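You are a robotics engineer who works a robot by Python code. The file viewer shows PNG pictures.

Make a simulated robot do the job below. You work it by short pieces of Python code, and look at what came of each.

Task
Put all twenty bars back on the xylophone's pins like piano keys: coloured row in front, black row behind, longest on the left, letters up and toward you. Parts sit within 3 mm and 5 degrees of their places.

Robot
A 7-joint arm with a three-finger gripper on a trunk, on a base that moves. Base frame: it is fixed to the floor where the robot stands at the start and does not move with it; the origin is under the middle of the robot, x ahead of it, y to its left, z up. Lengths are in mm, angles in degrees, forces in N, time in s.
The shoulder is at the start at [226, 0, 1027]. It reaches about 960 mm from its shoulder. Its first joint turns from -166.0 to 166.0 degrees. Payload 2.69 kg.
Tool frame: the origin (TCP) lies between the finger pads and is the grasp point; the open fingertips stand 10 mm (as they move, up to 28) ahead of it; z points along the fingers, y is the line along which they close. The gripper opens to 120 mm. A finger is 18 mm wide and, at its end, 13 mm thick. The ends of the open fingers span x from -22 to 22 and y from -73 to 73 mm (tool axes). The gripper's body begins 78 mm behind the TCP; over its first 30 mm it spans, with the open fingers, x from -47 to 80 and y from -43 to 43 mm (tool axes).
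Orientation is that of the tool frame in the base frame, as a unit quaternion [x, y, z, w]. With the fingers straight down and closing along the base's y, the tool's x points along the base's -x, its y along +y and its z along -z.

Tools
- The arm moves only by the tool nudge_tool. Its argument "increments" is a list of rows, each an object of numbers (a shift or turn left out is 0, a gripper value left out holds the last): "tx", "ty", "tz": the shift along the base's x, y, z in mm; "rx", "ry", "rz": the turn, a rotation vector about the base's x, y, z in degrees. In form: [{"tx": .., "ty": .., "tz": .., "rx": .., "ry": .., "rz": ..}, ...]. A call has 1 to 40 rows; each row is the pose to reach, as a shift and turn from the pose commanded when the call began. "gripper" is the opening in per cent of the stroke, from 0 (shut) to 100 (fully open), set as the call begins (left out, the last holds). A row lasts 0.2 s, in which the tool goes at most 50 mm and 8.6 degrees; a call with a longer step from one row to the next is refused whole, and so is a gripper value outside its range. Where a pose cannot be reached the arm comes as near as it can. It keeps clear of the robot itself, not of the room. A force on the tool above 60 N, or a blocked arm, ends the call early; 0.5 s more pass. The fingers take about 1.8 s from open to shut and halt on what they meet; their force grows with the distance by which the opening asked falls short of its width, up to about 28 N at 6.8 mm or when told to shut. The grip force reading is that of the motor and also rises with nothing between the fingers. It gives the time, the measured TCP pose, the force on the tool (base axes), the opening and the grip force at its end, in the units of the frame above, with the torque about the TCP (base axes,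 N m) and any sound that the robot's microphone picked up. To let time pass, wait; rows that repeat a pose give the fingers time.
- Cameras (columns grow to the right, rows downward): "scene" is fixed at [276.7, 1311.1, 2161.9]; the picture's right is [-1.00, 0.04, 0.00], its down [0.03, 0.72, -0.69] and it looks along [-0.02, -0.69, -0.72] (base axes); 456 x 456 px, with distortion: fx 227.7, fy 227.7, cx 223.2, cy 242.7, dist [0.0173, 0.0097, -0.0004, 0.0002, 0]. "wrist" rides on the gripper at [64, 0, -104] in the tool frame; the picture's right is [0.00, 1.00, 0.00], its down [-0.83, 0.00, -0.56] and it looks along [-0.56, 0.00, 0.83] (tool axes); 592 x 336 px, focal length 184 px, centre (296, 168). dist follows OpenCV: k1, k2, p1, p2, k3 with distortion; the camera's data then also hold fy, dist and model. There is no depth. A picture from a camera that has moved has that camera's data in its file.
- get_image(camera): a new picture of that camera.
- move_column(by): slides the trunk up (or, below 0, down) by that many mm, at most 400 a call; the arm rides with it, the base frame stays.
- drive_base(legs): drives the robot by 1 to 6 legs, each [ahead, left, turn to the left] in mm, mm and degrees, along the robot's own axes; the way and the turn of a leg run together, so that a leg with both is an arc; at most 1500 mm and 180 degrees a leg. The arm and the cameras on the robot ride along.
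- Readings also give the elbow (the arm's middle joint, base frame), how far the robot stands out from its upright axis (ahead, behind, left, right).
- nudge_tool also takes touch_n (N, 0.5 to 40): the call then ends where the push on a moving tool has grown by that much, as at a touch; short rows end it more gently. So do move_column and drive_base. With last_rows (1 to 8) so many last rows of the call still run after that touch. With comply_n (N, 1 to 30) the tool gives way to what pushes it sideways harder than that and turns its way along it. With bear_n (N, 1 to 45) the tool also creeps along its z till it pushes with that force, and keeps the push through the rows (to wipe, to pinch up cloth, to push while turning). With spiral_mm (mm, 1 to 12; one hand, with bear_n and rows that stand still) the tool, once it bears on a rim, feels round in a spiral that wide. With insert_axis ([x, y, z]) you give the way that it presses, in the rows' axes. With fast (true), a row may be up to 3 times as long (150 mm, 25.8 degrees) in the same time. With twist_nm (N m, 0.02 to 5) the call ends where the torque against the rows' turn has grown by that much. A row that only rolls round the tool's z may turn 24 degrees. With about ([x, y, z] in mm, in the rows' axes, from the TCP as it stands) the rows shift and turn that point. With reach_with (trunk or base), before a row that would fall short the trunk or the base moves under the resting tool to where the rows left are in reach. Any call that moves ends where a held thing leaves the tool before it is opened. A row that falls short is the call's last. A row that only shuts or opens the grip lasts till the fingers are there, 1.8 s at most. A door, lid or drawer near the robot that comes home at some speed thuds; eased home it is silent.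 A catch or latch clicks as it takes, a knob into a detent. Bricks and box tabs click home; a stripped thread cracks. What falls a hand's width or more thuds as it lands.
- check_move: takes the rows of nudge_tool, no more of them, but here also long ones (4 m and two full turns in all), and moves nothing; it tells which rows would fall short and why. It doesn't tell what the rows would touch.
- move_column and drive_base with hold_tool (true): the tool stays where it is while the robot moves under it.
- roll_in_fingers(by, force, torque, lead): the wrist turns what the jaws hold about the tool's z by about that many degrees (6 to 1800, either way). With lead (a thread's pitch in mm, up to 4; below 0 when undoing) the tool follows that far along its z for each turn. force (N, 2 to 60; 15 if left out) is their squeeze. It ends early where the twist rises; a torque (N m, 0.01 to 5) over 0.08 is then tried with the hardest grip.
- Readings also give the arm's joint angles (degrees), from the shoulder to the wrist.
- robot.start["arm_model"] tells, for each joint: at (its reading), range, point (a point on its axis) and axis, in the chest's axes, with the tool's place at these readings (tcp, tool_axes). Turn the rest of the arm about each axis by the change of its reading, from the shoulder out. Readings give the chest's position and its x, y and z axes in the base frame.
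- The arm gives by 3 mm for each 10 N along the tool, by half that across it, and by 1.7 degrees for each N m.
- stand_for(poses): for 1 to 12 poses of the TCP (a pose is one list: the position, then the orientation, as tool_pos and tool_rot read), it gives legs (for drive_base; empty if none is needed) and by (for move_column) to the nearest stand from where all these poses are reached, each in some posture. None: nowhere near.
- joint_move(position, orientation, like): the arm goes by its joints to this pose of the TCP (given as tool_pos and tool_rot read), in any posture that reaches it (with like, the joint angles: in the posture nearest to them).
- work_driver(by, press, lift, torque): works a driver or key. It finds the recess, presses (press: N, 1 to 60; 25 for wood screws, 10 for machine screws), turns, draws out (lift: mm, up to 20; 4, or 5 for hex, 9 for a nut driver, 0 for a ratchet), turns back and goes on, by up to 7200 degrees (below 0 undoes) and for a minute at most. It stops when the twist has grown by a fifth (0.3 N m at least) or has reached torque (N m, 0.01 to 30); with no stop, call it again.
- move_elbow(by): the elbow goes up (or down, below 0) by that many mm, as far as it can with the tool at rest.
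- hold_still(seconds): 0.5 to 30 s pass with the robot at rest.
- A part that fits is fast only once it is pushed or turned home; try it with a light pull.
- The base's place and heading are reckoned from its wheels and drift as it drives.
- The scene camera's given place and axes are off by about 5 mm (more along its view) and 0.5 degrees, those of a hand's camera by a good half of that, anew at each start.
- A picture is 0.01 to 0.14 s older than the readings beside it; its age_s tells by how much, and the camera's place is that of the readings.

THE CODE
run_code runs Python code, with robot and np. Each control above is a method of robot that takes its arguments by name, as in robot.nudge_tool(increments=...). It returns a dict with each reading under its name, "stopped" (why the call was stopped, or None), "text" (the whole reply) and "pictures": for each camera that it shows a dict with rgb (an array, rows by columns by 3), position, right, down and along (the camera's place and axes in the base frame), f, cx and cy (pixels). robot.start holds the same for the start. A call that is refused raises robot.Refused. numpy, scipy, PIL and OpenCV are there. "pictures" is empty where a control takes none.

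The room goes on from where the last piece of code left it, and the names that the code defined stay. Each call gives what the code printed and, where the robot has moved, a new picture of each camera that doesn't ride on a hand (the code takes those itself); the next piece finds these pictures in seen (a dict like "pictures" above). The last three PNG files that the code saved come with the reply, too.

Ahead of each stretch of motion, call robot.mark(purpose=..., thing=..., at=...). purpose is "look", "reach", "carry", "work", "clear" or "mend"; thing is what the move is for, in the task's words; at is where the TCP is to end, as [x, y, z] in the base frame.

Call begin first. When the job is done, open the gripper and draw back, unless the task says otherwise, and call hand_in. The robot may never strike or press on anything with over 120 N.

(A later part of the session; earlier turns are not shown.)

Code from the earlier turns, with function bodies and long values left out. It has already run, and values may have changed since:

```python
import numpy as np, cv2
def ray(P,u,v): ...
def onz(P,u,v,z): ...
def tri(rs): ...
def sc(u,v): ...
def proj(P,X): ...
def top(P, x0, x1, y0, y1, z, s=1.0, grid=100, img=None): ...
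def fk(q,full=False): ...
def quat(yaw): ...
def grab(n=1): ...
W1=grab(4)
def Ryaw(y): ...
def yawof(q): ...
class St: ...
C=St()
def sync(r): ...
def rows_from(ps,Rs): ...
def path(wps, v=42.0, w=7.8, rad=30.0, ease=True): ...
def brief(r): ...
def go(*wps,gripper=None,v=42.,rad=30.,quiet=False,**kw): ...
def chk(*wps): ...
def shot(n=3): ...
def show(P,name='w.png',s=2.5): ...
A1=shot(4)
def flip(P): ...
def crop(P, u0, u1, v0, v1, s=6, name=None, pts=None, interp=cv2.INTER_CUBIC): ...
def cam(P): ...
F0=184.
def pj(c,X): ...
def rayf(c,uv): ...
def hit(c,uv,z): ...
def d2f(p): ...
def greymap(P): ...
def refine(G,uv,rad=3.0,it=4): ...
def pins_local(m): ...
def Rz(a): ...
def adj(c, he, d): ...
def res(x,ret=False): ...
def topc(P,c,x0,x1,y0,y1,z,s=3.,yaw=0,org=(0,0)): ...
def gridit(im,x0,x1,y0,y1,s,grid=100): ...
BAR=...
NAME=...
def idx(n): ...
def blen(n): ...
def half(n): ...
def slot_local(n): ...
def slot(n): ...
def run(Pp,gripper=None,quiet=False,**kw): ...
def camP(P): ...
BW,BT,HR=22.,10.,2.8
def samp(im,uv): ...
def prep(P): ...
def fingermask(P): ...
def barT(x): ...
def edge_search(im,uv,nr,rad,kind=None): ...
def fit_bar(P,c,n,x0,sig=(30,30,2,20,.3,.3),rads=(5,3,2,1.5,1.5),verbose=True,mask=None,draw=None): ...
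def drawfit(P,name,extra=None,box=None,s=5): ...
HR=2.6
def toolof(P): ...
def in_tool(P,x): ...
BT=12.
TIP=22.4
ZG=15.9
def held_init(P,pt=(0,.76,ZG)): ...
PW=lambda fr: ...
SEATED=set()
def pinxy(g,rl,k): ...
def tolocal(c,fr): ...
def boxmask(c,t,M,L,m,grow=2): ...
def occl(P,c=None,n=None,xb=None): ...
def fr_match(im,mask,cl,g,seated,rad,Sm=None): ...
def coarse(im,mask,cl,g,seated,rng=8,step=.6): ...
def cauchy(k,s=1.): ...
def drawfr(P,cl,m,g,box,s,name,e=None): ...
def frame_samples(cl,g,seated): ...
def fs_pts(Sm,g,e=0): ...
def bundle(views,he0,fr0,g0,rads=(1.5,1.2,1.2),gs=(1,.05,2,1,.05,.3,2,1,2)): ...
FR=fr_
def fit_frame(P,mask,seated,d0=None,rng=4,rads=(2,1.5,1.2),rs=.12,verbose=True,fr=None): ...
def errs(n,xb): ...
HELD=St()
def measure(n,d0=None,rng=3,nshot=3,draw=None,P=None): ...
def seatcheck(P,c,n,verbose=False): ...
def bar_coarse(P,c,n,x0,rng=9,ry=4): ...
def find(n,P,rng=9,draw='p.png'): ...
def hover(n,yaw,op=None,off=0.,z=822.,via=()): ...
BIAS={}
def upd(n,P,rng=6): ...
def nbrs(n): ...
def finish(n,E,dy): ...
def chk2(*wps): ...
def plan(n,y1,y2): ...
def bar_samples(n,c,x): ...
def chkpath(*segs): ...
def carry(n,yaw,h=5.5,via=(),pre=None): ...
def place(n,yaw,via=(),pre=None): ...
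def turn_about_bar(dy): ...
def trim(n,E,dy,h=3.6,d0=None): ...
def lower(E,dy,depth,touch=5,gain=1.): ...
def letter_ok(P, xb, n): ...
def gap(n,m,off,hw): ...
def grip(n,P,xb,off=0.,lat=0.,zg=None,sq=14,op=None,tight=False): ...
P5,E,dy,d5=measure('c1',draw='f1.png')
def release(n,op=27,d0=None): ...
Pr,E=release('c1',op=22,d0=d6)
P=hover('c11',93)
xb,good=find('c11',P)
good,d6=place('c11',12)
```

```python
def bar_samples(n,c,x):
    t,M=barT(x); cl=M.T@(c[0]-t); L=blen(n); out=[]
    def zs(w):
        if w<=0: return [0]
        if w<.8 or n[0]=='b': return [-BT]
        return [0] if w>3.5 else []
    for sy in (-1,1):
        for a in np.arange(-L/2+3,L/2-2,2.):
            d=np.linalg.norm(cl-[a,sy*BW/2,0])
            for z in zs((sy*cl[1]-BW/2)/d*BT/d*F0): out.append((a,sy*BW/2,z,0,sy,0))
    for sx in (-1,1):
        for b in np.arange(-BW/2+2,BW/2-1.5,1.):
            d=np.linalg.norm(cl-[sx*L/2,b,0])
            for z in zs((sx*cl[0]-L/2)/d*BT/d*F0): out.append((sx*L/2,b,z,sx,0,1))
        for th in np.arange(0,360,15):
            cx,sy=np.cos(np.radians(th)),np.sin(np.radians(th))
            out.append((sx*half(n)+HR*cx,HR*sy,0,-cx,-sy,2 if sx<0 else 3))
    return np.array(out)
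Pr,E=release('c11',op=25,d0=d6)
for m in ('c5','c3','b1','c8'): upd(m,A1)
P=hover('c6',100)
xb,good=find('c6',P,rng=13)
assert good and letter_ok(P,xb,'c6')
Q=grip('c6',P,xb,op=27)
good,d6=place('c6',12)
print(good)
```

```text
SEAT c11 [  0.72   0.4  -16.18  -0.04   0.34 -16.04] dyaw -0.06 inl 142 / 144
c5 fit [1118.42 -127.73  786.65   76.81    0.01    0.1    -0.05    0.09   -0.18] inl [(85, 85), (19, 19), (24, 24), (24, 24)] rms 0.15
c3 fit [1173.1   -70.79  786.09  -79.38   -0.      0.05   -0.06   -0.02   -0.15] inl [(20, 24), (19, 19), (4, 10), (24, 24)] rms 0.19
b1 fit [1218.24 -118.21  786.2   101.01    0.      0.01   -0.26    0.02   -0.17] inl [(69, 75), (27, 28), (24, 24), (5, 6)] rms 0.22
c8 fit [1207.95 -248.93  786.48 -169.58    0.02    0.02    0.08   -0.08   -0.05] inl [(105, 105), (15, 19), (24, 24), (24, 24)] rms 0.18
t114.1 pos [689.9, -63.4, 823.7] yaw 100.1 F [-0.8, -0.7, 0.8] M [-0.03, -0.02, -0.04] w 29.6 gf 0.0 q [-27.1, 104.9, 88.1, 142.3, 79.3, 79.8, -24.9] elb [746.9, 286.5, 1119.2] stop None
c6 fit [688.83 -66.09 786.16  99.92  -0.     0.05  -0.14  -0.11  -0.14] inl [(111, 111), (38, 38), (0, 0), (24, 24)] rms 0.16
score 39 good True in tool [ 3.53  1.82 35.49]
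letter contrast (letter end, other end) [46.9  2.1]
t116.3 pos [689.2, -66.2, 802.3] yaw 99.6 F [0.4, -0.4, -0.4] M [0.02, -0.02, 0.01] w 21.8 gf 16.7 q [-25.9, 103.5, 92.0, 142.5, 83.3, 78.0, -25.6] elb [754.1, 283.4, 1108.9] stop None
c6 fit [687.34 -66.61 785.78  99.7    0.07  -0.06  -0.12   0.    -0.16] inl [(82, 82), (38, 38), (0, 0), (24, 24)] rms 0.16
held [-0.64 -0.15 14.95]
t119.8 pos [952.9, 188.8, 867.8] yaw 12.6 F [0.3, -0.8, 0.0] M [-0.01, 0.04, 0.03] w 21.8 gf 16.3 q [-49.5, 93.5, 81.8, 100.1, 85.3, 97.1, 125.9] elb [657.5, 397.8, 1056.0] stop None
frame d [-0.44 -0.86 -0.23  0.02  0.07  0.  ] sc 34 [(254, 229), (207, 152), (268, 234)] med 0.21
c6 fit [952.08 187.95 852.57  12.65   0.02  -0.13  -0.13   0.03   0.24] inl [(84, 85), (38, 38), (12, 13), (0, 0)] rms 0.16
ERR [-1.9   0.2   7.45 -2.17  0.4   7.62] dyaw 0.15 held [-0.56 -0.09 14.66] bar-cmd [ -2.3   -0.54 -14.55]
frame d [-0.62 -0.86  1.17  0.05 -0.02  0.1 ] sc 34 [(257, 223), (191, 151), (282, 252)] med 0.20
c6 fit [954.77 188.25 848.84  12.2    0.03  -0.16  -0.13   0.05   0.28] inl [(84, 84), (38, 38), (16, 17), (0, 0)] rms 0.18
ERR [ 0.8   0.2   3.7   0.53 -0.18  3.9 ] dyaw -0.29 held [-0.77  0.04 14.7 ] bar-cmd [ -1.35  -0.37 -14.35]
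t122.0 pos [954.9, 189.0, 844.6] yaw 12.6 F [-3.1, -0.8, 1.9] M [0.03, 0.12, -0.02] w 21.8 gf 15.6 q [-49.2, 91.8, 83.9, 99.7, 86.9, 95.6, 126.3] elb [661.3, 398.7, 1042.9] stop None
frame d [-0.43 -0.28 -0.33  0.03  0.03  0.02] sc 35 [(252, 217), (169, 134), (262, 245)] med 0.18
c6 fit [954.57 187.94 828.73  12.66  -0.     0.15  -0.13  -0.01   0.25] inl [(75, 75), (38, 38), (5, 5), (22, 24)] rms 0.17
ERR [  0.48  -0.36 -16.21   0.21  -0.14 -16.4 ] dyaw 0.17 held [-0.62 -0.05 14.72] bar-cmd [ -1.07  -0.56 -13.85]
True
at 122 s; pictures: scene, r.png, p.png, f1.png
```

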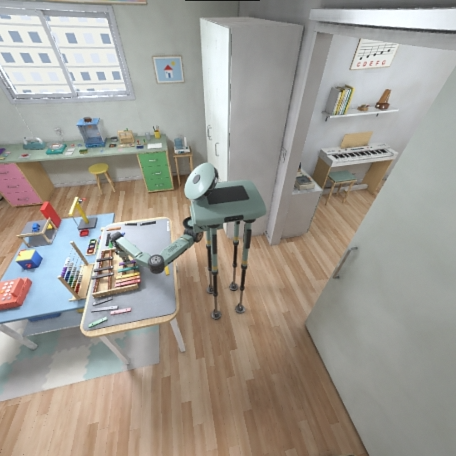

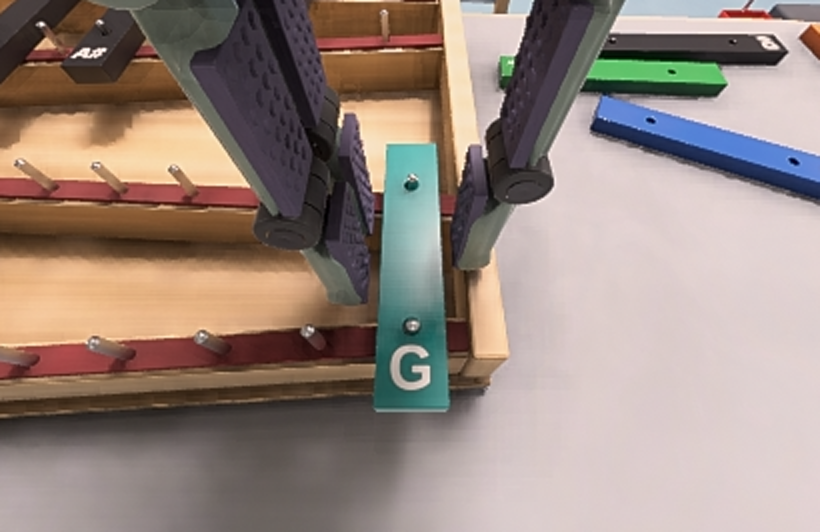

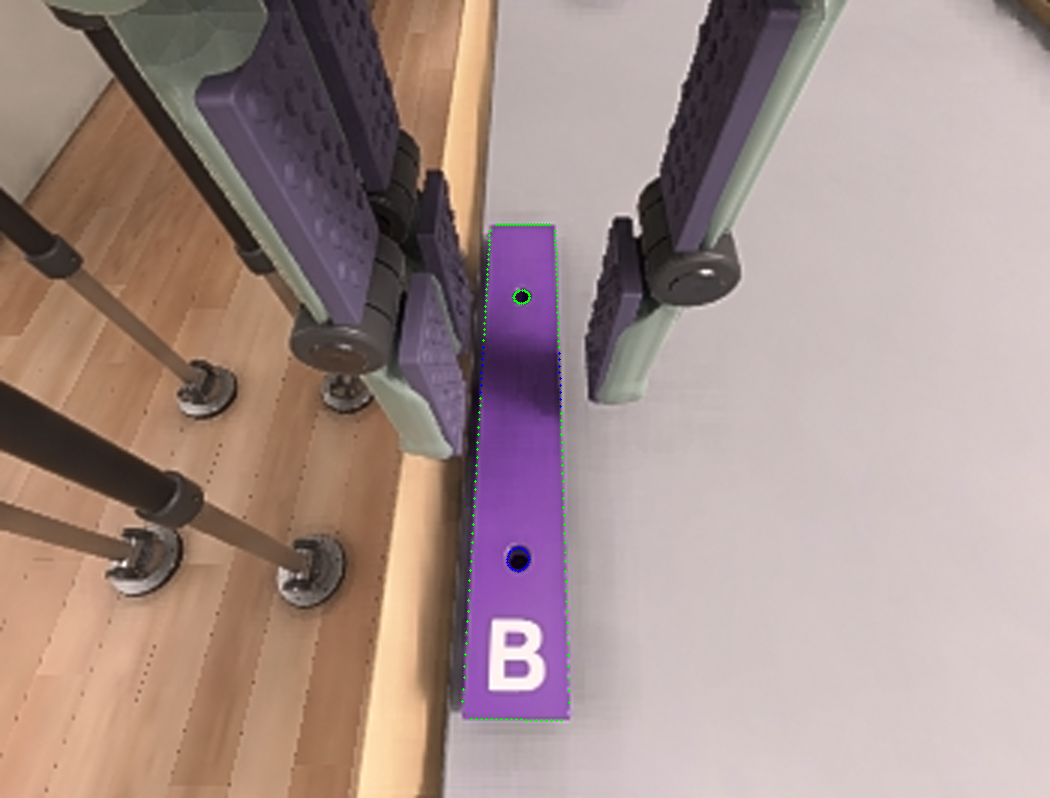

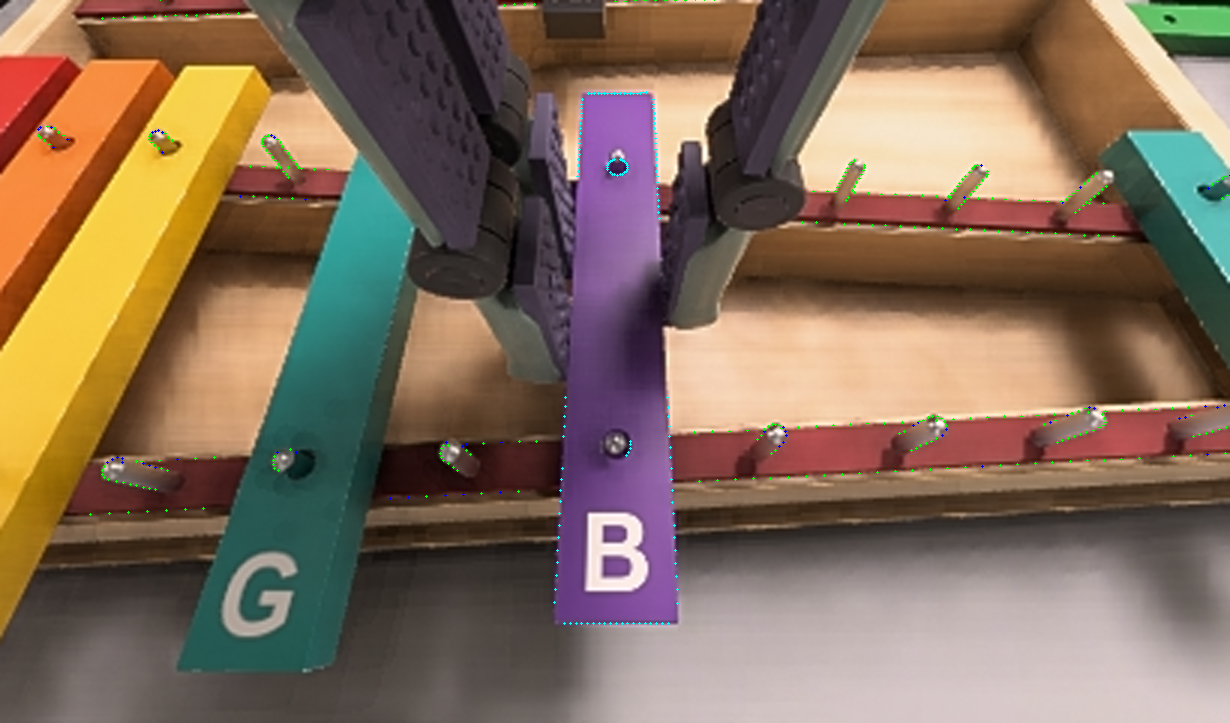

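```python
Pr,E=release('c6',op=25,d0=d6)
print('gap to b0',gap('c7','b0',4,27))
P=hover('c7',190,off=4)
xb,good=find('c7',P)
assert good and letter_ok(P,xb,'c7')
BAR['c7']=tuple(xb[[0,1,3]]); print('gap to b0',gap('c7','b0',4,26)); assert abs(gap('c7','b0',4,26))>32
Q=grip('c7',P,xb,off=4)
good,d6=place('c7',12)
print(good)
```

```text
SEAT c6 [  0.38  -0.31 -16.     0.11  -0.09 -16.63] dyaw 0.17 inl 173 / 175
gap to b0 21.95090755761857
t128.1 pos [919.1, 565.8, 822.6] yaw -170.6 F [-0.2, 0.3, -0.7] M [0.03, -0.01, 0.01] w 29.6 gf 0.0 q [-64.2, 93.2, 90.1, 59.5, 87.2, 91.9, 5.0] elb [581.9, 445.2, 1046.7] stop None
c7 fit [ 922.78  567.83  787.06 -170.29   -0.      0.18   -0.11    0.13    0.02] inl [(122, 122), (38, 38), (24, 24), (24, 24)] rms 0.16
score 38 good True in tool [ 3.48 -0.38 35.2 ]
letter contrast (letter end, other end) [51.1  6.7]
gap to b0 32.47416567010178
t130.2 pos [917.8, 565.0, 803.5] yaw -170.1 F [-0.6, 0.3, 0.2] M [0.01, -0.02, 0.0] w 22.1 gf 15.9 q [-64.6, 91.7, 90.9, 60.1, 88.0, 90.1, 4.4] elb [579.2, 443.3, 1038.6] stop None
c7 fit [922.25 568.17 786.53 189.88   0.     0.5   -0.14   0.03   0.07] inl [(106, 106), (38, 38), (24, 24), (23, 24)] rms 0.17
held [ 3.25 -0.15 14.7 ]
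t136.2 pos [964.5, 156.6, 866.4] yaw 12.5 F [0.5, 0.9, 0.1] M [0.0, -0.03, 0.01] w 22.1 gf 16.6 q [-44.9, 94.0, 82.7, 98.1, 85.1, 96.4, 123.6] elb [684.1, 379.0, 1056.5] stop None
frame d [-1.35 -0.6   0.13  0.05  0.06 -0.05] sc 35 [(227, 194), (185, 138), (242, 219)] med 0.21
c7 fit [961.13 156.2  851.41  12.54   0.03   0.36  -0.14   0.18   0.16] inl [(98, 102), (38, 38), (21, 24), (24, 24)] rms 0.20
ERR [ 0.01 -0.68  6.6  -0.35 -0.62  6.16] dyaw 0.05 held [ 3.18 -0.04 14.87] bar-cmd [ -4.79  -1.94 -14.64]
!! time: 137.5
tool_pos: [967.8, 156.7, 862.6]
tool_rot: [-0.109, 0.994, -0.002, -0.001]
contact_force: [-3.7, -0.6, -0.5]
moment: [-0.01, 0.15, 0.0]
gripper_width: 22.1
grip_force: 16.2
joint angles: [-44.9, 93.7, 83.2, 97.8, 85.3, 96.2, 123.8]
elbow: [685.3, 377.6, 1058.4]
joints allow a turn about the tool's z of: [40.0, -300.0]
trunk travel left (down, up): [-606.0, 7.0]
robot x, y, heading: [222.2, 69.6, 9.8]
stands out: [797.0, 306.0, 306.0, 306.0]
chest position: [348.1, 89.3, 1027.9]
chest axes: [[0.9857, 0.1684, 0.0001], [-0.1684, 0.9857, 0.0], [-0.0001, 0.0, 1.0]]
stopped in row 4: the force on the tool changed by as much as was asked; the commanded pose now lies on the row's line, as far along as the tool got
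frame d [-1.01 -0.64 -0.07  0.09 -0.01 -0.  ] sc 35 [(232, 204), (183, 146), (244, 224)] med 0.19
c7 fit [961.59 157.09 846.13  12.56  -0.14   0.36  -0.12   0.27   0.19] inl [(100, 102), (38, 38), (24, 24), (24, 24)] rms 0.21
ERR [0.65 0.04 1.32 0.28 0.12 0.88] dyaw 0.06 held [ 2.96  0.06 15.03] bar-cmd [ -6.21   0.39 -16.47]
False
at 138 s; pictures: scene, r.png, p.png, f1.png
```

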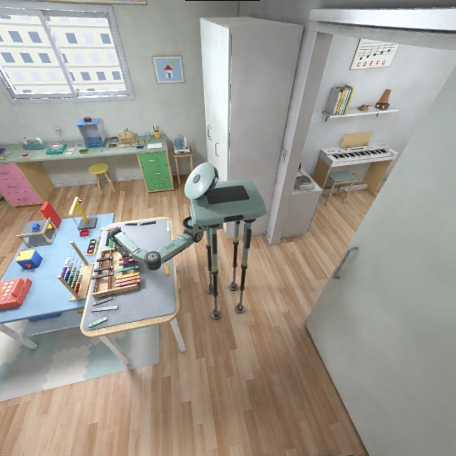

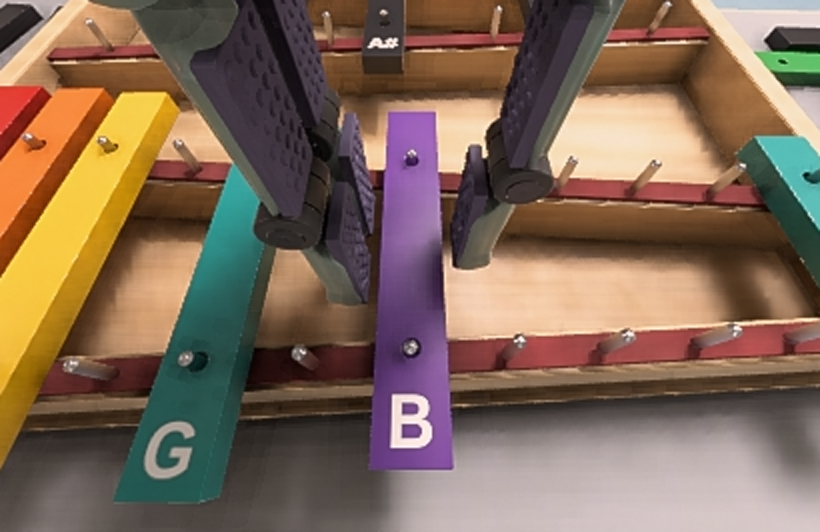

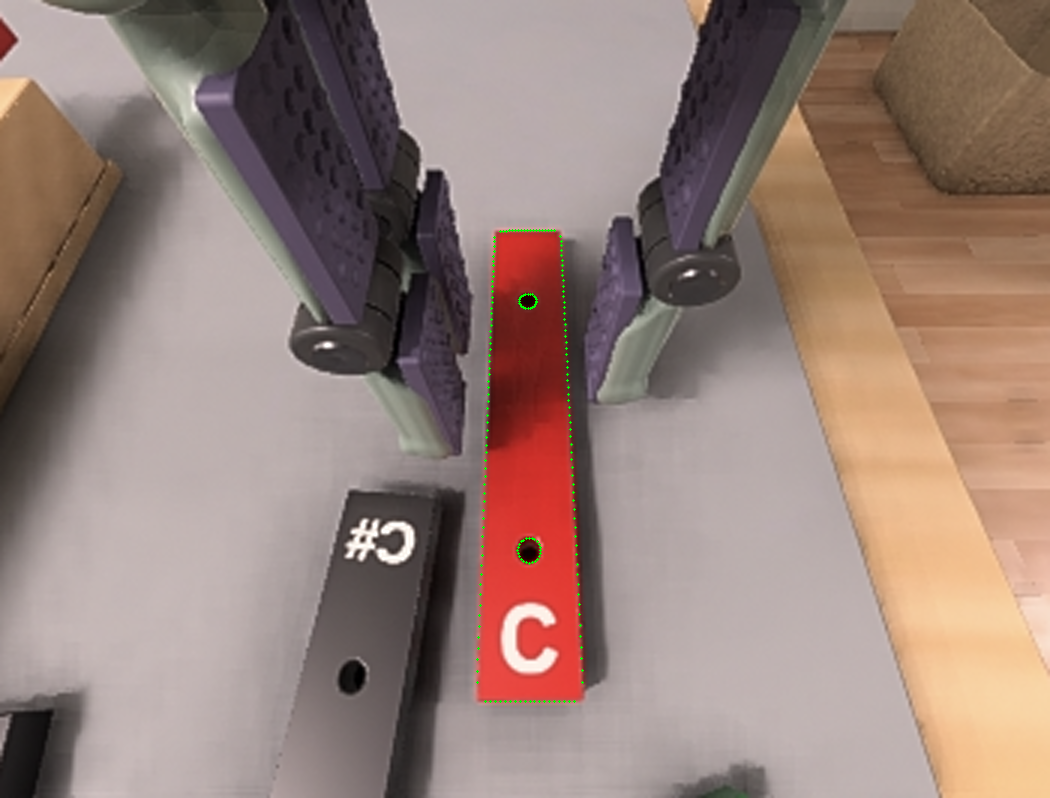

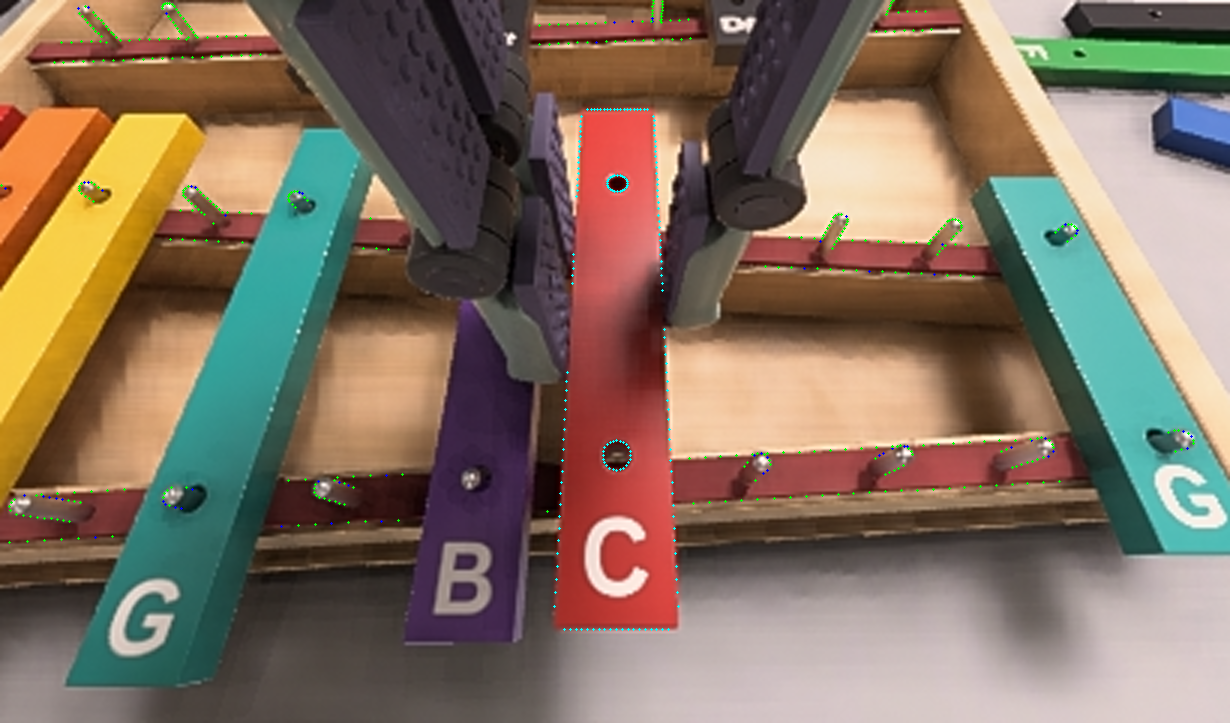

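```python
C.p=np.array([965.94,158.64,861.0]); C.yaw=12.46; C.R=Ryaw(C.yaw)
p0=C.p+Rz(FR[3])@np.array([-1.2,0,0]); depth=16.8-(TIP-HELD.pt[2])-0.8
r=run(np.array([[p0[0],p0[1],p0[2]-z,C.yaw] for z in (0.3,3,7,1.1+depth)]),touch_n=9)
P6,E,dy,d6=measure('c7',draw='f1.png')
```

```text
t138.8 pos [964.5, 157.7, 853.3] yaw 12.6 F [-0.3, -0.4, 1.0] M [-0.02, -0.03, 0.01] w 22.1 gf 16.3 q [-45.2, 93.0, 84.0, 98.4, 86.2, 95.3, 123.6] elb [679.5, 379.5, 1053.2] stop None
frame d [-0.31 -1.74 -0.39 -0.01  0.02 -0.05] sc 34 [(216, 195), (167, 136), (243, 222)] med 0.19
c7 fit [961.38 157.51 836.32  12.58   0.02   0.31  -0.12   0.24   0.24] inl [(99, 104), (38, 38), (24, 24), (19, 20)] rms 0.20
ERR [ 0.56  0.52 -8.52  0.19  0.63 -8.91] dyaw 0.09 held [ 3.09 -0.21 15.2 ] bar-cmd [ -3.39  -0.87 -14.95]
at 139 s; pictures: scene, f1.png
```

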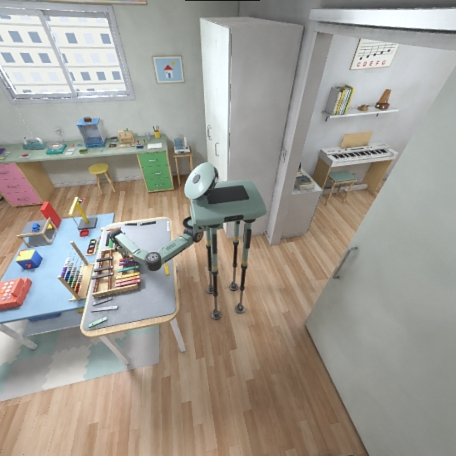

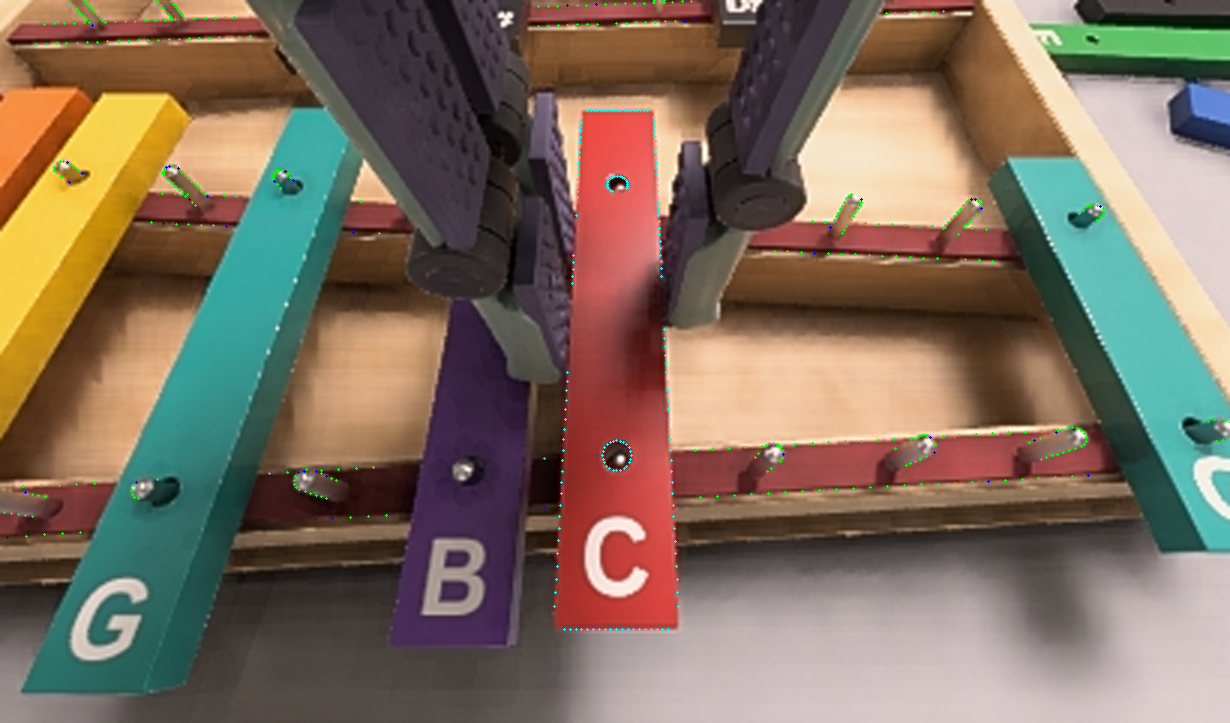

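```python
Pr,E=release('c7',op=25,d0=d6)
b=BAR['c9']; wp=[(C.p[0],C.p[1],900,C.yaw),(b[0],b[1],935,b[2])]
t=chkpath(wp); print(t); assert 'every row' in t
robot.mark(purpose="reach",thing=NAME['c9'],at=[b[0],b[1],802.])
go(*wp,rad=40)
r=robot.move_column(by=-110); print(r['text'])
C.p=C.p+[0,0,-110]; C.r=r
P=shot(3)
xb,good=find('c9',P); letter_ok(P,xb,'c9')
print(chkpath([(xb[0],xb[1],801,C.yaw)]))
```

```text
SEAT c7 [  0.22  -0.54 -15.95  -0.16   0.72 -16.47] dyaw 1.04 inl 202 / 202
every row is in reach
t142.8 pos [671.3, 230.9, 937.2] yaw 105.8 F [-0.6, -0.3, 0.5] M [-0.01, -0.02, 0.0] w 29.6 gf 0.1 q [-94.9, 101.9, 62.7, 143.6, 61.2, 95.7, 30.8] elb [388.4, 454.1, 1117.5] stop None
time: 144.8
tool_pos: [671.2, 230.6, 826.7]
tool_rot: [0.797, -0.604, 0.0, -0.001]
contact_force: [-1.0, -0.4, 0.3]
moment: [0.01, 0.02, 0.01]
gripper_width: 29.6
grip_force: 0.0
joint angles: [-94.6, 101.7, 62.9, 143.5, 61.4, 95.9, 30.8]
elbow: [393.4, 454.1, 1009.1]
trunk travel left (down, up): [-496.0, 117.0]
robot x, y, heading: [222.2, 69.6, 9.8]
stands out: [518.0, 306.0, 424.0, 306.0]
chest position: [348.1, 90.5, 920.1]
chest axes: [[0.9857, 0.1684, 0.0001], [-0.1684, 0.9857, 0.0], [-0.0001, 0.0, 1.0]]
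c9 fit [670.31 229.43 787.11 105.95  -0.     0.05  -0.08   0.12  -0.  ] inl [(108, 108), (38, 38), (24, 24), (24, 24)] rms 0.19
score 40 good True in tool [ 0.92  1.3  38.93]
letter contrast (letter end, other end) [47.2  7.8]
every row is in reach
at 145 s; pictures: scene, r.png, p.png
```

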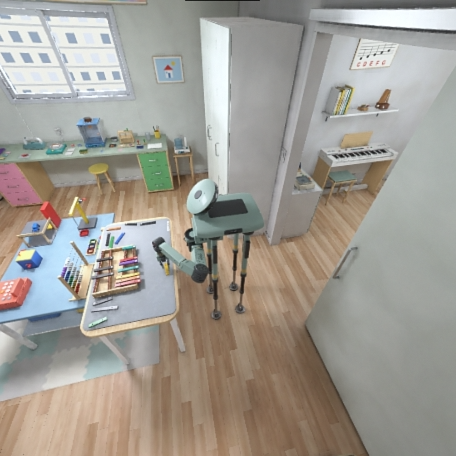

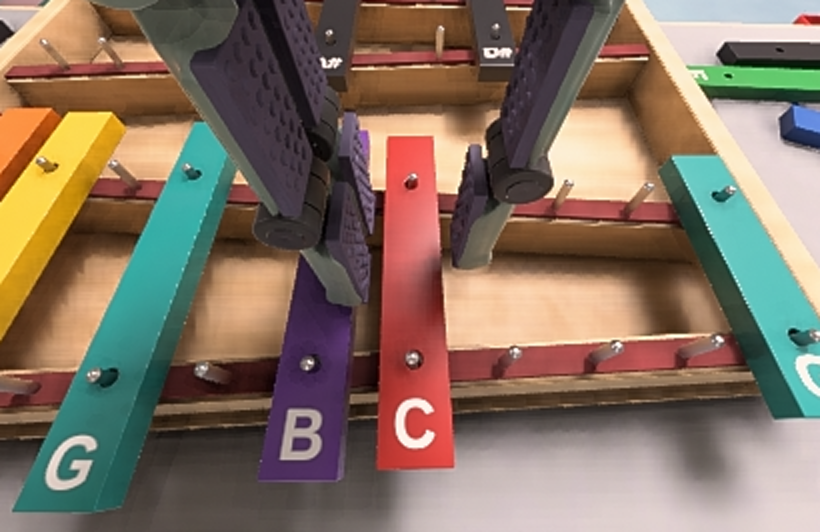

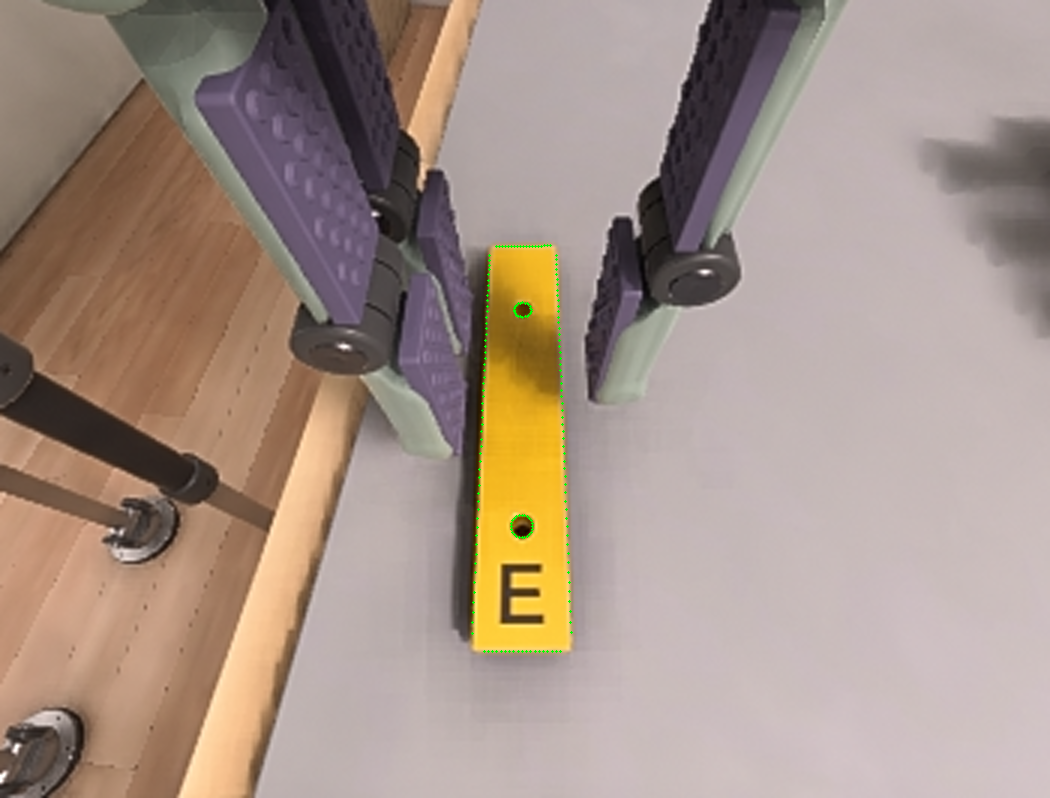

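```python
AIM={'c':np.array([-.35,0]),'b':np.array([-.3,0])}
def lower(E,dy,depth,touch=9,gain=1.):
    dv=-gain*Rz(FR[3])@np.r_[E.mean(0)[:2],0]+turn_about_bar(gain*dy); h=E[:,2].mean(); p0=C.p+dv; yw=C.yaw-gain*dy
    zs=[]
    if h>3.5: zs.append(h-2.8)
    zs+=list(np.arange(h-0.5,h+depth-1,4.))+[h+depth]
    r=run(np.array([[p0[0],p0[1],p0[2]-z,yw] for z in zs]),touch_n=touch)
    if r['stopped']: C.p=np.r_[p0[:2],C.p[2]]; C.yaw=yw; C.R=Ryaw(yw)
    return r
def finish(n,E,dy):
    a=np.r_[AIM[n[0]],0]
    for it in range(3):
        ok=(abs(fit_frame.e)<.6).sum()>100 and np.median(abs(fit_frame.e))<.32 and fit_bar.info['inl'].sum()>.8*fit_bar.info['ok'].sum()
        if not ok or np.abs(E[:,:2]).max()>6 or abs(E[0,2]-E[1,2])>2: raise RuntimeError('check the fit')
        if np.abs((E-a)[:,:2]).max()<(1.5 if it==0 else 1.3): break
        P,E,dy,d=trim(n,E-a,dy)
    depth=16.6 if not nbrs(n) else 16.8-(TIP-HELD.pt[2])-0.8
    r=lower(E-a,dy,depth,gain=.7,touch=9)
    P,E,dy,d=measure(n,draw='f1.png')
    good=(not r['stopped'] or E[:,2].max()<-7) and E[:,2].max()<-5 and np.abs(E[:,:2]).max()<1.4
    return good,d
Q=grip('c9',P,xb)
s=slot('c9'); robot.mark(purpose="carry",thing=NAME['c9'],at=[s[0],s[1],845.])
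r=robot.move_column(by=90); C.p=C.p+[0,0,90]; C.r=r; print(brief(r))
good,d6=place('c9',12)
print(good)
```

```text
t146.9 pos [669.3, 230.1, 804.0] yaw 105.7 F [0.2, -0.1, -0.7] M [0.0, 0.01, 0.01] w 22.0 gf 16.6 q [-94.6, 100.3, 66.7, 145.6, 65.1, 94.2, 30.0] elb [393.2, 455.6, 999.0] stop None
c9 fit [670.08 229.84 787.62 105.91   0.06  -0.02  -0.1    0.05   0.05] inl [(89, 92), (37, 38), (24, 24), (22, 24)] rms 0.19
held [-0.4  -0.14 15.39]
t148.6 pos [669.7, 229.4, 892.0] yaw 105.7 F [0.0, 0.2, 0.7] M [0.05, -0.02, 0.0] w 22.0 gf 16.1 q [-94.6, 100.2, 67.0, 145.7, 65.3, 94.1, 29.9] elb [392.9, 454.9, 1087.9] stop None
t151.9 pos [975.9, 93.3, 865.8] yaw 12.4 F [0.3, 0.1, -0.5] M [0.0, -0.02, -0.01] w 22.0 gf 16.2 q [-37.1, 96.4, 82.6, 95.6, 83.1, 96.5, 117.9] elb [718.8, 343.5, 1056.8] stop None
frame d [ 0.1  -0.92  0.49 -0.01  0.09 -0.01] sc 34 [(178, 149), (160, 120), (172, 147)] med 0.24
c9 fit [975.    94.5  850.03  12.6    0.01  -0.09  -0.15   0.16   0.12] inl [(91, 97), (38, 38), (20, 22), (24, 24)] rms 0.22
ERR [ 0.4   0.05  4.94 -0.16  0.16  5.04] dyaw 0.10 held [-0.04 -0.13 15.06] bar-cmd [ -1.21  -0.64 -16.37]
t153.5 pos [974.9, 93.8, 845.2] yaw 12.5 F [0.0, 0.4, -0.3] M [0.0, 0.01, 0.02] w 22.0 gf 16.4 q [-37.3, 95.0, 84.3, 96.3, 84.6, 94.9, 117.7] elb [717.6, 344.8, 1043.7] stop None
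frame d [ 0.65 -0.57 -0.16  0.04  0.04 -0.11] sc 35 [(170, 153), (139, 114), (172, 154)] med 0.21
c9 fit [975.3   94.27 828.89  12.62  -0.01  -0.1   -0.11  -0.14   0.38] inl [(98, 98), (19, 19), (23, 23), (23, 24)] rms 0.20
ERR [  0.64  -0.26 -16.2    0.08  -0.12 -16.1 ] dyaw 0.13 held [-0.58 -0.15 15.27] bar-cmd [ -0.6   -0.73 -15.92]
True
at 153 s; pictures: scene, f1.png
```

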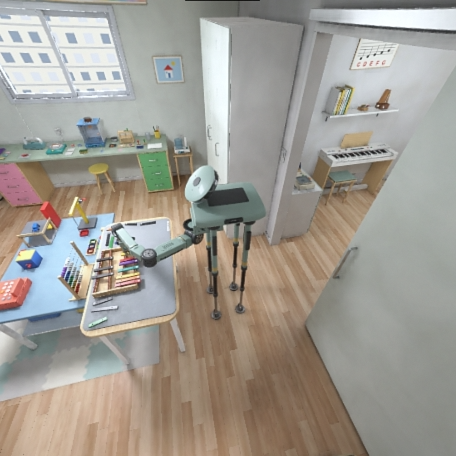

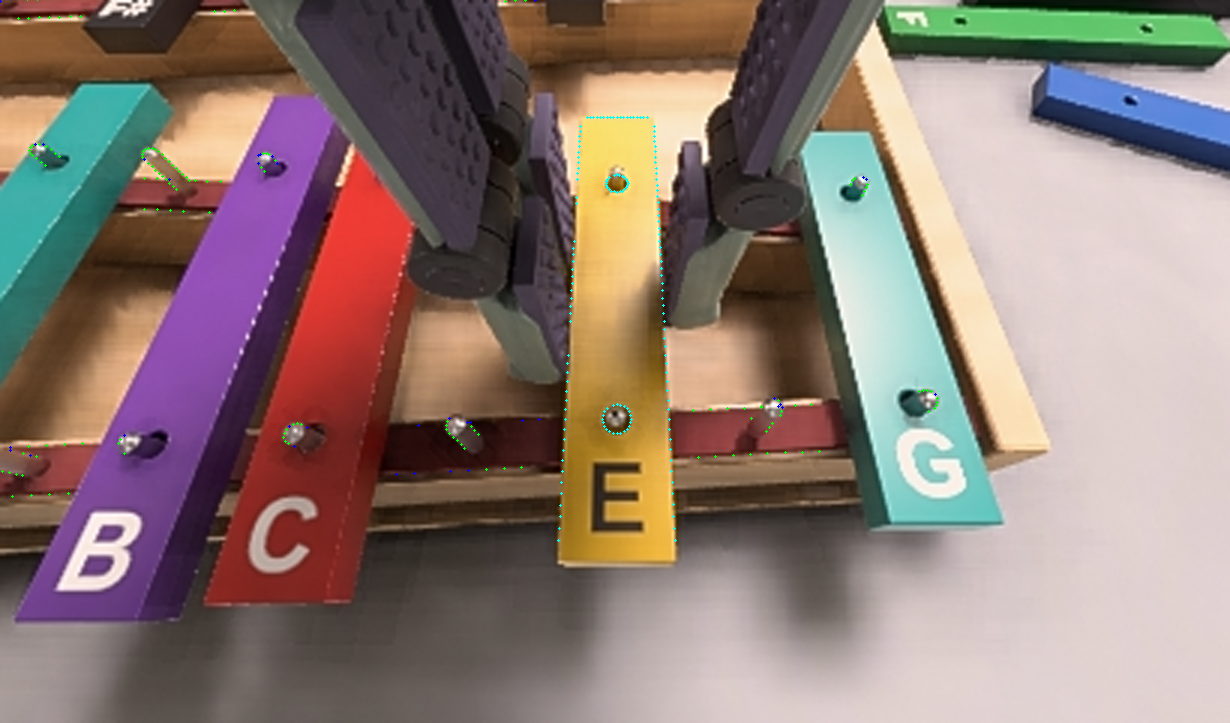

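```python
Pr,E=release('c9',op=25,d0=d6)
b=BAR['c5']; hd=9.8; dvv=Rz(hd)@np.array([190,-30,0.])
robot.mark(purpose="reach",thing=NAME['c5'],at=[b[0],b[1],802.])
go((C.p[0],C.p[1],890,C.yaw),(b[0]-dvv[0],b[1]-dvv[1],880,b[2]),rad=34)
r0=C.r
r=robot.drive_base(legs=[[190,-30,0]]); print(r['text'])
C.r=r; C.p=C.p+dvv
P=shot(3); t,Mt=toolof(P); print(t,C.p,yawof(r['tool_rot']),C.yaw)
show(P)
```

```text
SEAT c9 [  0.59  -0.29 -16.34   0.02  -0.17 -16.26] dyaw 0.12 inl 173 / 175
t156.7 pos [927.7, -130.7, 879.9] yaw 76.8 F [-1.5, 0.6, 0.1] M [0.02, -0.01, -0.03] w 29.6 gf 0.1 q [-11.3, 103.4, 87.3, 93.0, 76.5, 92.2, 30.8] elb [786.5, 198.5, 1098.3] stop None
time: 158.5
tool_pos: [1120.6, -132.3, 880.5]
tool_rot: [-0.619, 0.786, 0.002, 0.001]
contact_force: [-0.2, 0.2, -0.4]
moment: [0.0, 0.01, -0.02]
gripper_width: 29.6
grip_force: 0.1
joint angles: [-11.3, 103.3, 87.3, 92.9, 76.5, 92.1, 31.0]
elbow: [979.8, 201.9, 1096.6]
trunk travel left (down, up): [-588.0, 26.0]
robot x, y, heading: [418.5, 71.6, 9.6]
stands out: [708.0, 306.0, 306.0, 402.0]
chest position: [543.3, 92.0, 1011.5]
chest axes: [[0.9863, 0.1647, -0.0004], [-0.1647, 0.9863, 0.0], [0.0003, 0.0, 1.0]]
[1120.48 -130.88  879.31] [1118.42 -127.73  880.  ] 76.44289310507222 76.8098269839085
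at 158 s; pictures: scene, r.png, w.png
```

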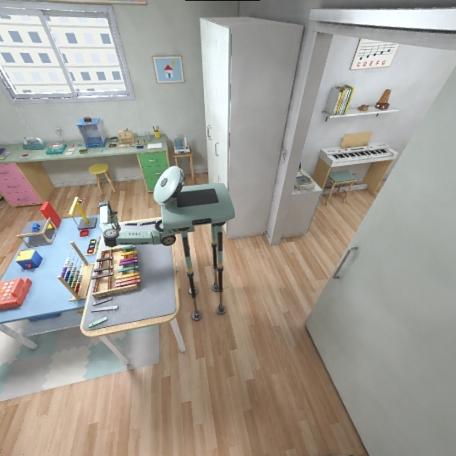

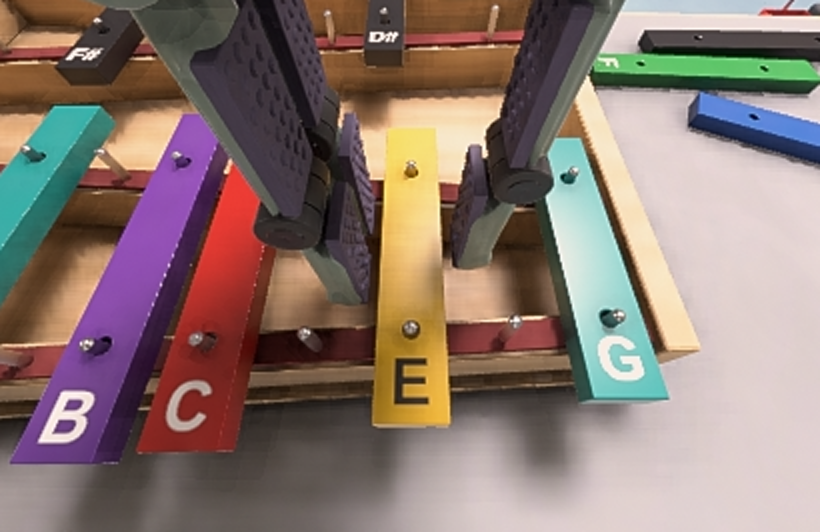

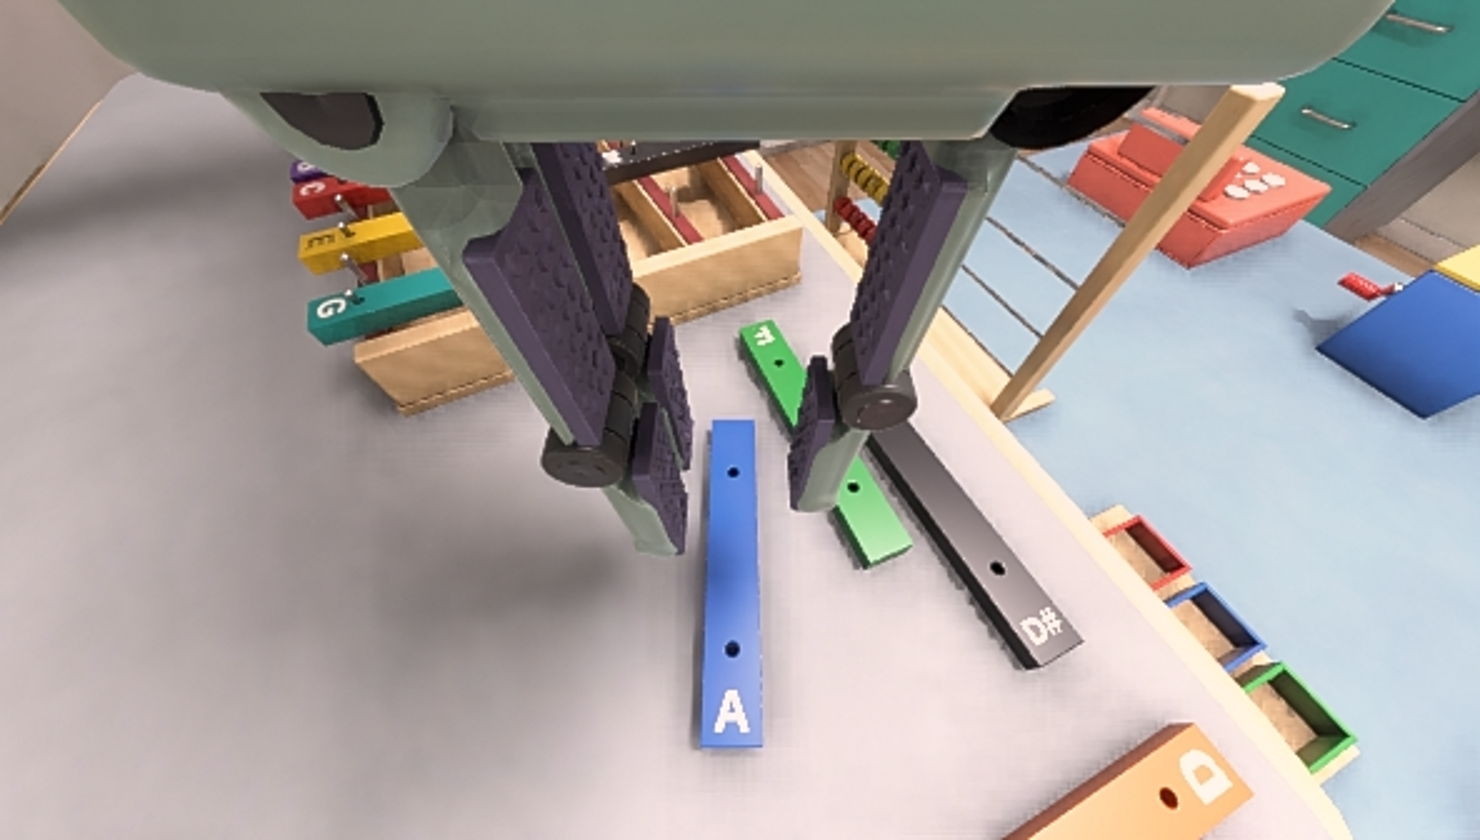

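```python
C.p=np.array([1120.3,-131.4,880.]); C.yaw=76.6; C.R=Ryaw(C.yaw); P['cmd']=np.r_[C.p,C.yaw]
old=dict(BAR)
for m in ('c5','c3','b1','c8'): upd(m,P,rng=8); print(m,np.array(BAR[m])-np.array(old[m]))
cc,dd=fit_frame(P,occl(P),SEATED,rng=6)
upd('b7',W1,rng=9); upd('b3',W1,rng=9)
print(BAR['b7'],BAR['b3'])
print('gaps',gap('c5','c3',0,25),gap('c3','b1',0,25),gap('c3','b1',-30,12),gap('b1','c3',0,25),gap('b1','c3',-30,25))
```

```text
c5 fit [1118.25 -126.02  786.41   76.83    0.     -0.03   -0.07   -0.19    0.02] inl [(134, 134), (38, 38), (24, 24), (24, 24)] rms 0.18
c5 [-0.16  1.71  0.02]
c3 fit [1173.83  -68.12  786.27  -81.43    0.     -0.01   -0.01   -0.04   -0.26] inl [(38, 38), (19, 19), (24, 24), (0, 0)] rms 0.13
c3 [ 0.73  2.68 -2.05]
b1 fit [1217.41 -115.96  786.17  100.83   -0.01    0.     -0.22    0.14    0.06] inl [(109, 109), (19, 19), (24, 24), (0, 0)] rms 0.12
b1 [-0.83  2.25 -0.19]
c8 fit [1207.32 -246.4   786.35 -169.38   -0.      0.01   -0.01    0.12    0.02] inl [(11, 11), (19, 19), (24, 24), (0, 0)] rms 0.08
c8 [-0.63  2.53  0.2 ]
frame d [-0.5  -1.21 -0.17 -0.01  0.03  0.06] sc 34 [(41, 29), (15, 12), (36, 34)] med 0.23
Traceback (most recent call last):
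  File "code53", line 6, in <module>
    upd('b7',W1,rng=9); upd('b3',W1,rng=9)
    ~~~^^^^^^^^^^^^^^^
  File "code31", line 3, in upd
    c=camP(P); b=BAR[n]; x0,s=bar_coarse(P,c,n,(b[0],b[1],ZTOP,b[2]),rng=rng,ry=3)
                              ~~~~~~~~~~^^^^^^^^^^^^^^^^^^^^^^^^^^^^^^^^^^^^^^^^^^
  File "code27", line 14, in bar_coarse
    im=prep(P); fm=occl(P); Sm=bar_samples(n,c,np.r_[x0[:4],0,0]); nl=np.c_[Sm[:,3:5],np.zeros(len(Sm))]; best=[]
                   ~~~~^^^
  File "code23", line 40, in occl
    if P['w']<45:
       ~^^^^^
KeyError: 'w'
at 158 s; pictures: none, as the robot has not moved
```

```python
W1['w']=120.3
for m in ('b7','b3'): upd(m,W1,rng=9)
FR=FR+np.array([.2,1.0,0,0])
for m in ('b0','b5','c10','b7','b3'): BAR[m]=(BAR[m][0],BAR[m][1]+1.5,BAR[m][2])
print('gaps',gap('c5','c3',0,25),[(o,round(gap('b1','c3',o,22),1)) for o in (-40,-42,-44,-46,-48,-50)])
xb,good=find('c5',P,rng=4); assert good and letter_ok(P,xb,'c5')
Q=grip('c5',P,xb,op=28,zg=16.2)
good,d6=place('c5',12)
print(good)
```

```text
b7 fit [1070.05 -303.17  786.31  177.13    0.      0.      0.03   -0.      0.13] inl [(35, 36), (16, 19), (6, 19), (0, 0)] rms 0.23
not updated b7
b3 fit [ 914.32 -310.54  786.22 -168.44   -0.      0.01   -0.35    0.13   -0.25] inl [(130, 130), (11, 19), (24, 24), (24, 24)] rms 0.16
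gaps -46.85521066278103 [(-40, 25.7), (-42, 25.8), (-44, 99), (-46, 99), (-48, 99), (-50, 99)]
c5 fit [1118.25 -126.05  786.49   76.83    0.     -0.05   -0.07   -0.22    0.03] inl [(134, 134), (37, 38), (24, 24), (24, 24)] rms 0.17
score 39 good True in tool [-4.18  3.14 92.82]
letter contrast (letter end, other end) [32.3  1.2]
t160.7 pos [1120.6, -128.4, 804.9] yaw 76.4 F [0.7, -0.5, 0.3] M [0.0, -0.03, -0.03] w 22.0 gf 15.7 q [-12.0, 98.1, 93.1, 95.8, 82.2, 86.3, 29.8] elb [987.4, 208.7, 1060.4] stop None
c5 fit [1120.31 -128.4   785.92   76.39    0.01    0.08   -0.1    -0.05    0.16] inl [(96, 97), (38, 38), (24, 24), (24, 24)] rms 0.24
held [-0.1  -0.17 16.72]
t163.9 pos [951.0, 221.1, 868.5] yaw 12.2 F [-1.2, -0.4, -0.4] M [0.0, 0.03, -0.02] w 22.0 gf 16.5 q [-78.1, 94.6, 74.4, 135.0, 76.1, 97.7, 118.8] elb [689.3, 464.3, 1046.1] stop None
frame d [-1.19  1.18 -0.3   0.08  0.07  0.11] sc 34 [(182, 149), (193, 162), (166, 151)] med 0.22
c5 fit [949.36 222.71 850.87  12.41  -0.01   0.02  -0.07   0.1    0.16] inl [(99, 100), (38, 38), (17, 21), (24, 24)] rms 0.20
ERR [2.47 1.95 5.85 2.3  1.83 5.82] dyaw -0.09 held [-0.05  0.16 16.36] bar-cmd [  0.38   1.57 -17.06]
frame d [-1.32  0.16 -0.79  0.03  0.09  0.18] sc 31 [(194, 148), (184, 145), (169, 159)] med 0.24
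c5 fit [947.13 220.9  848.5   12.49   0.01  -0.04  -0.08   0.09   0.19] inl [(97, 99), (38, 38), (24, 24), (24, 24)] rms 0.21
ERR [-0.08  0.61  3.44 -0.26  0.6   3.49] dyaw -0.00 held [ 0.02  0.14 16.34] bar-cmd [  0.08   1.82 -17.2 ]
t165.6 pos [949.3, 217.8, 852.7] yaw 12.3 F [-0.1, 1.0, -1.3] M [0.03, -0.01, 0.0] w 22.0 gf 16.8 q [-78.4, 93.5, 76.7, 136.3, 78.3, 96.6, 118.2] elb [691.9, 464.3, 1037.6] stop None
frame d [-0.3   1.92  0.15  0.07  0.03  0.24] sc 34 [(174, 142), (155, 117), (171, 154)] med 0.22
c5 fit [946.63 220.59 834.92  12.44   0.01  -0.02  -0.08   0.14   0.41] inl [(92, 92), (38, 38), (24, 24), (24, 24)] rms 0.22
ERR [ -0.64   0.45 -10.13  -0.81   0.38 -10.1 ] dyaw -0.06 held [-0.18  0.21 16.34] bar-cmd [ -0.39   1.96 -17.37]
True
at 166 s; pictures: scene, p.png, f1.png
```

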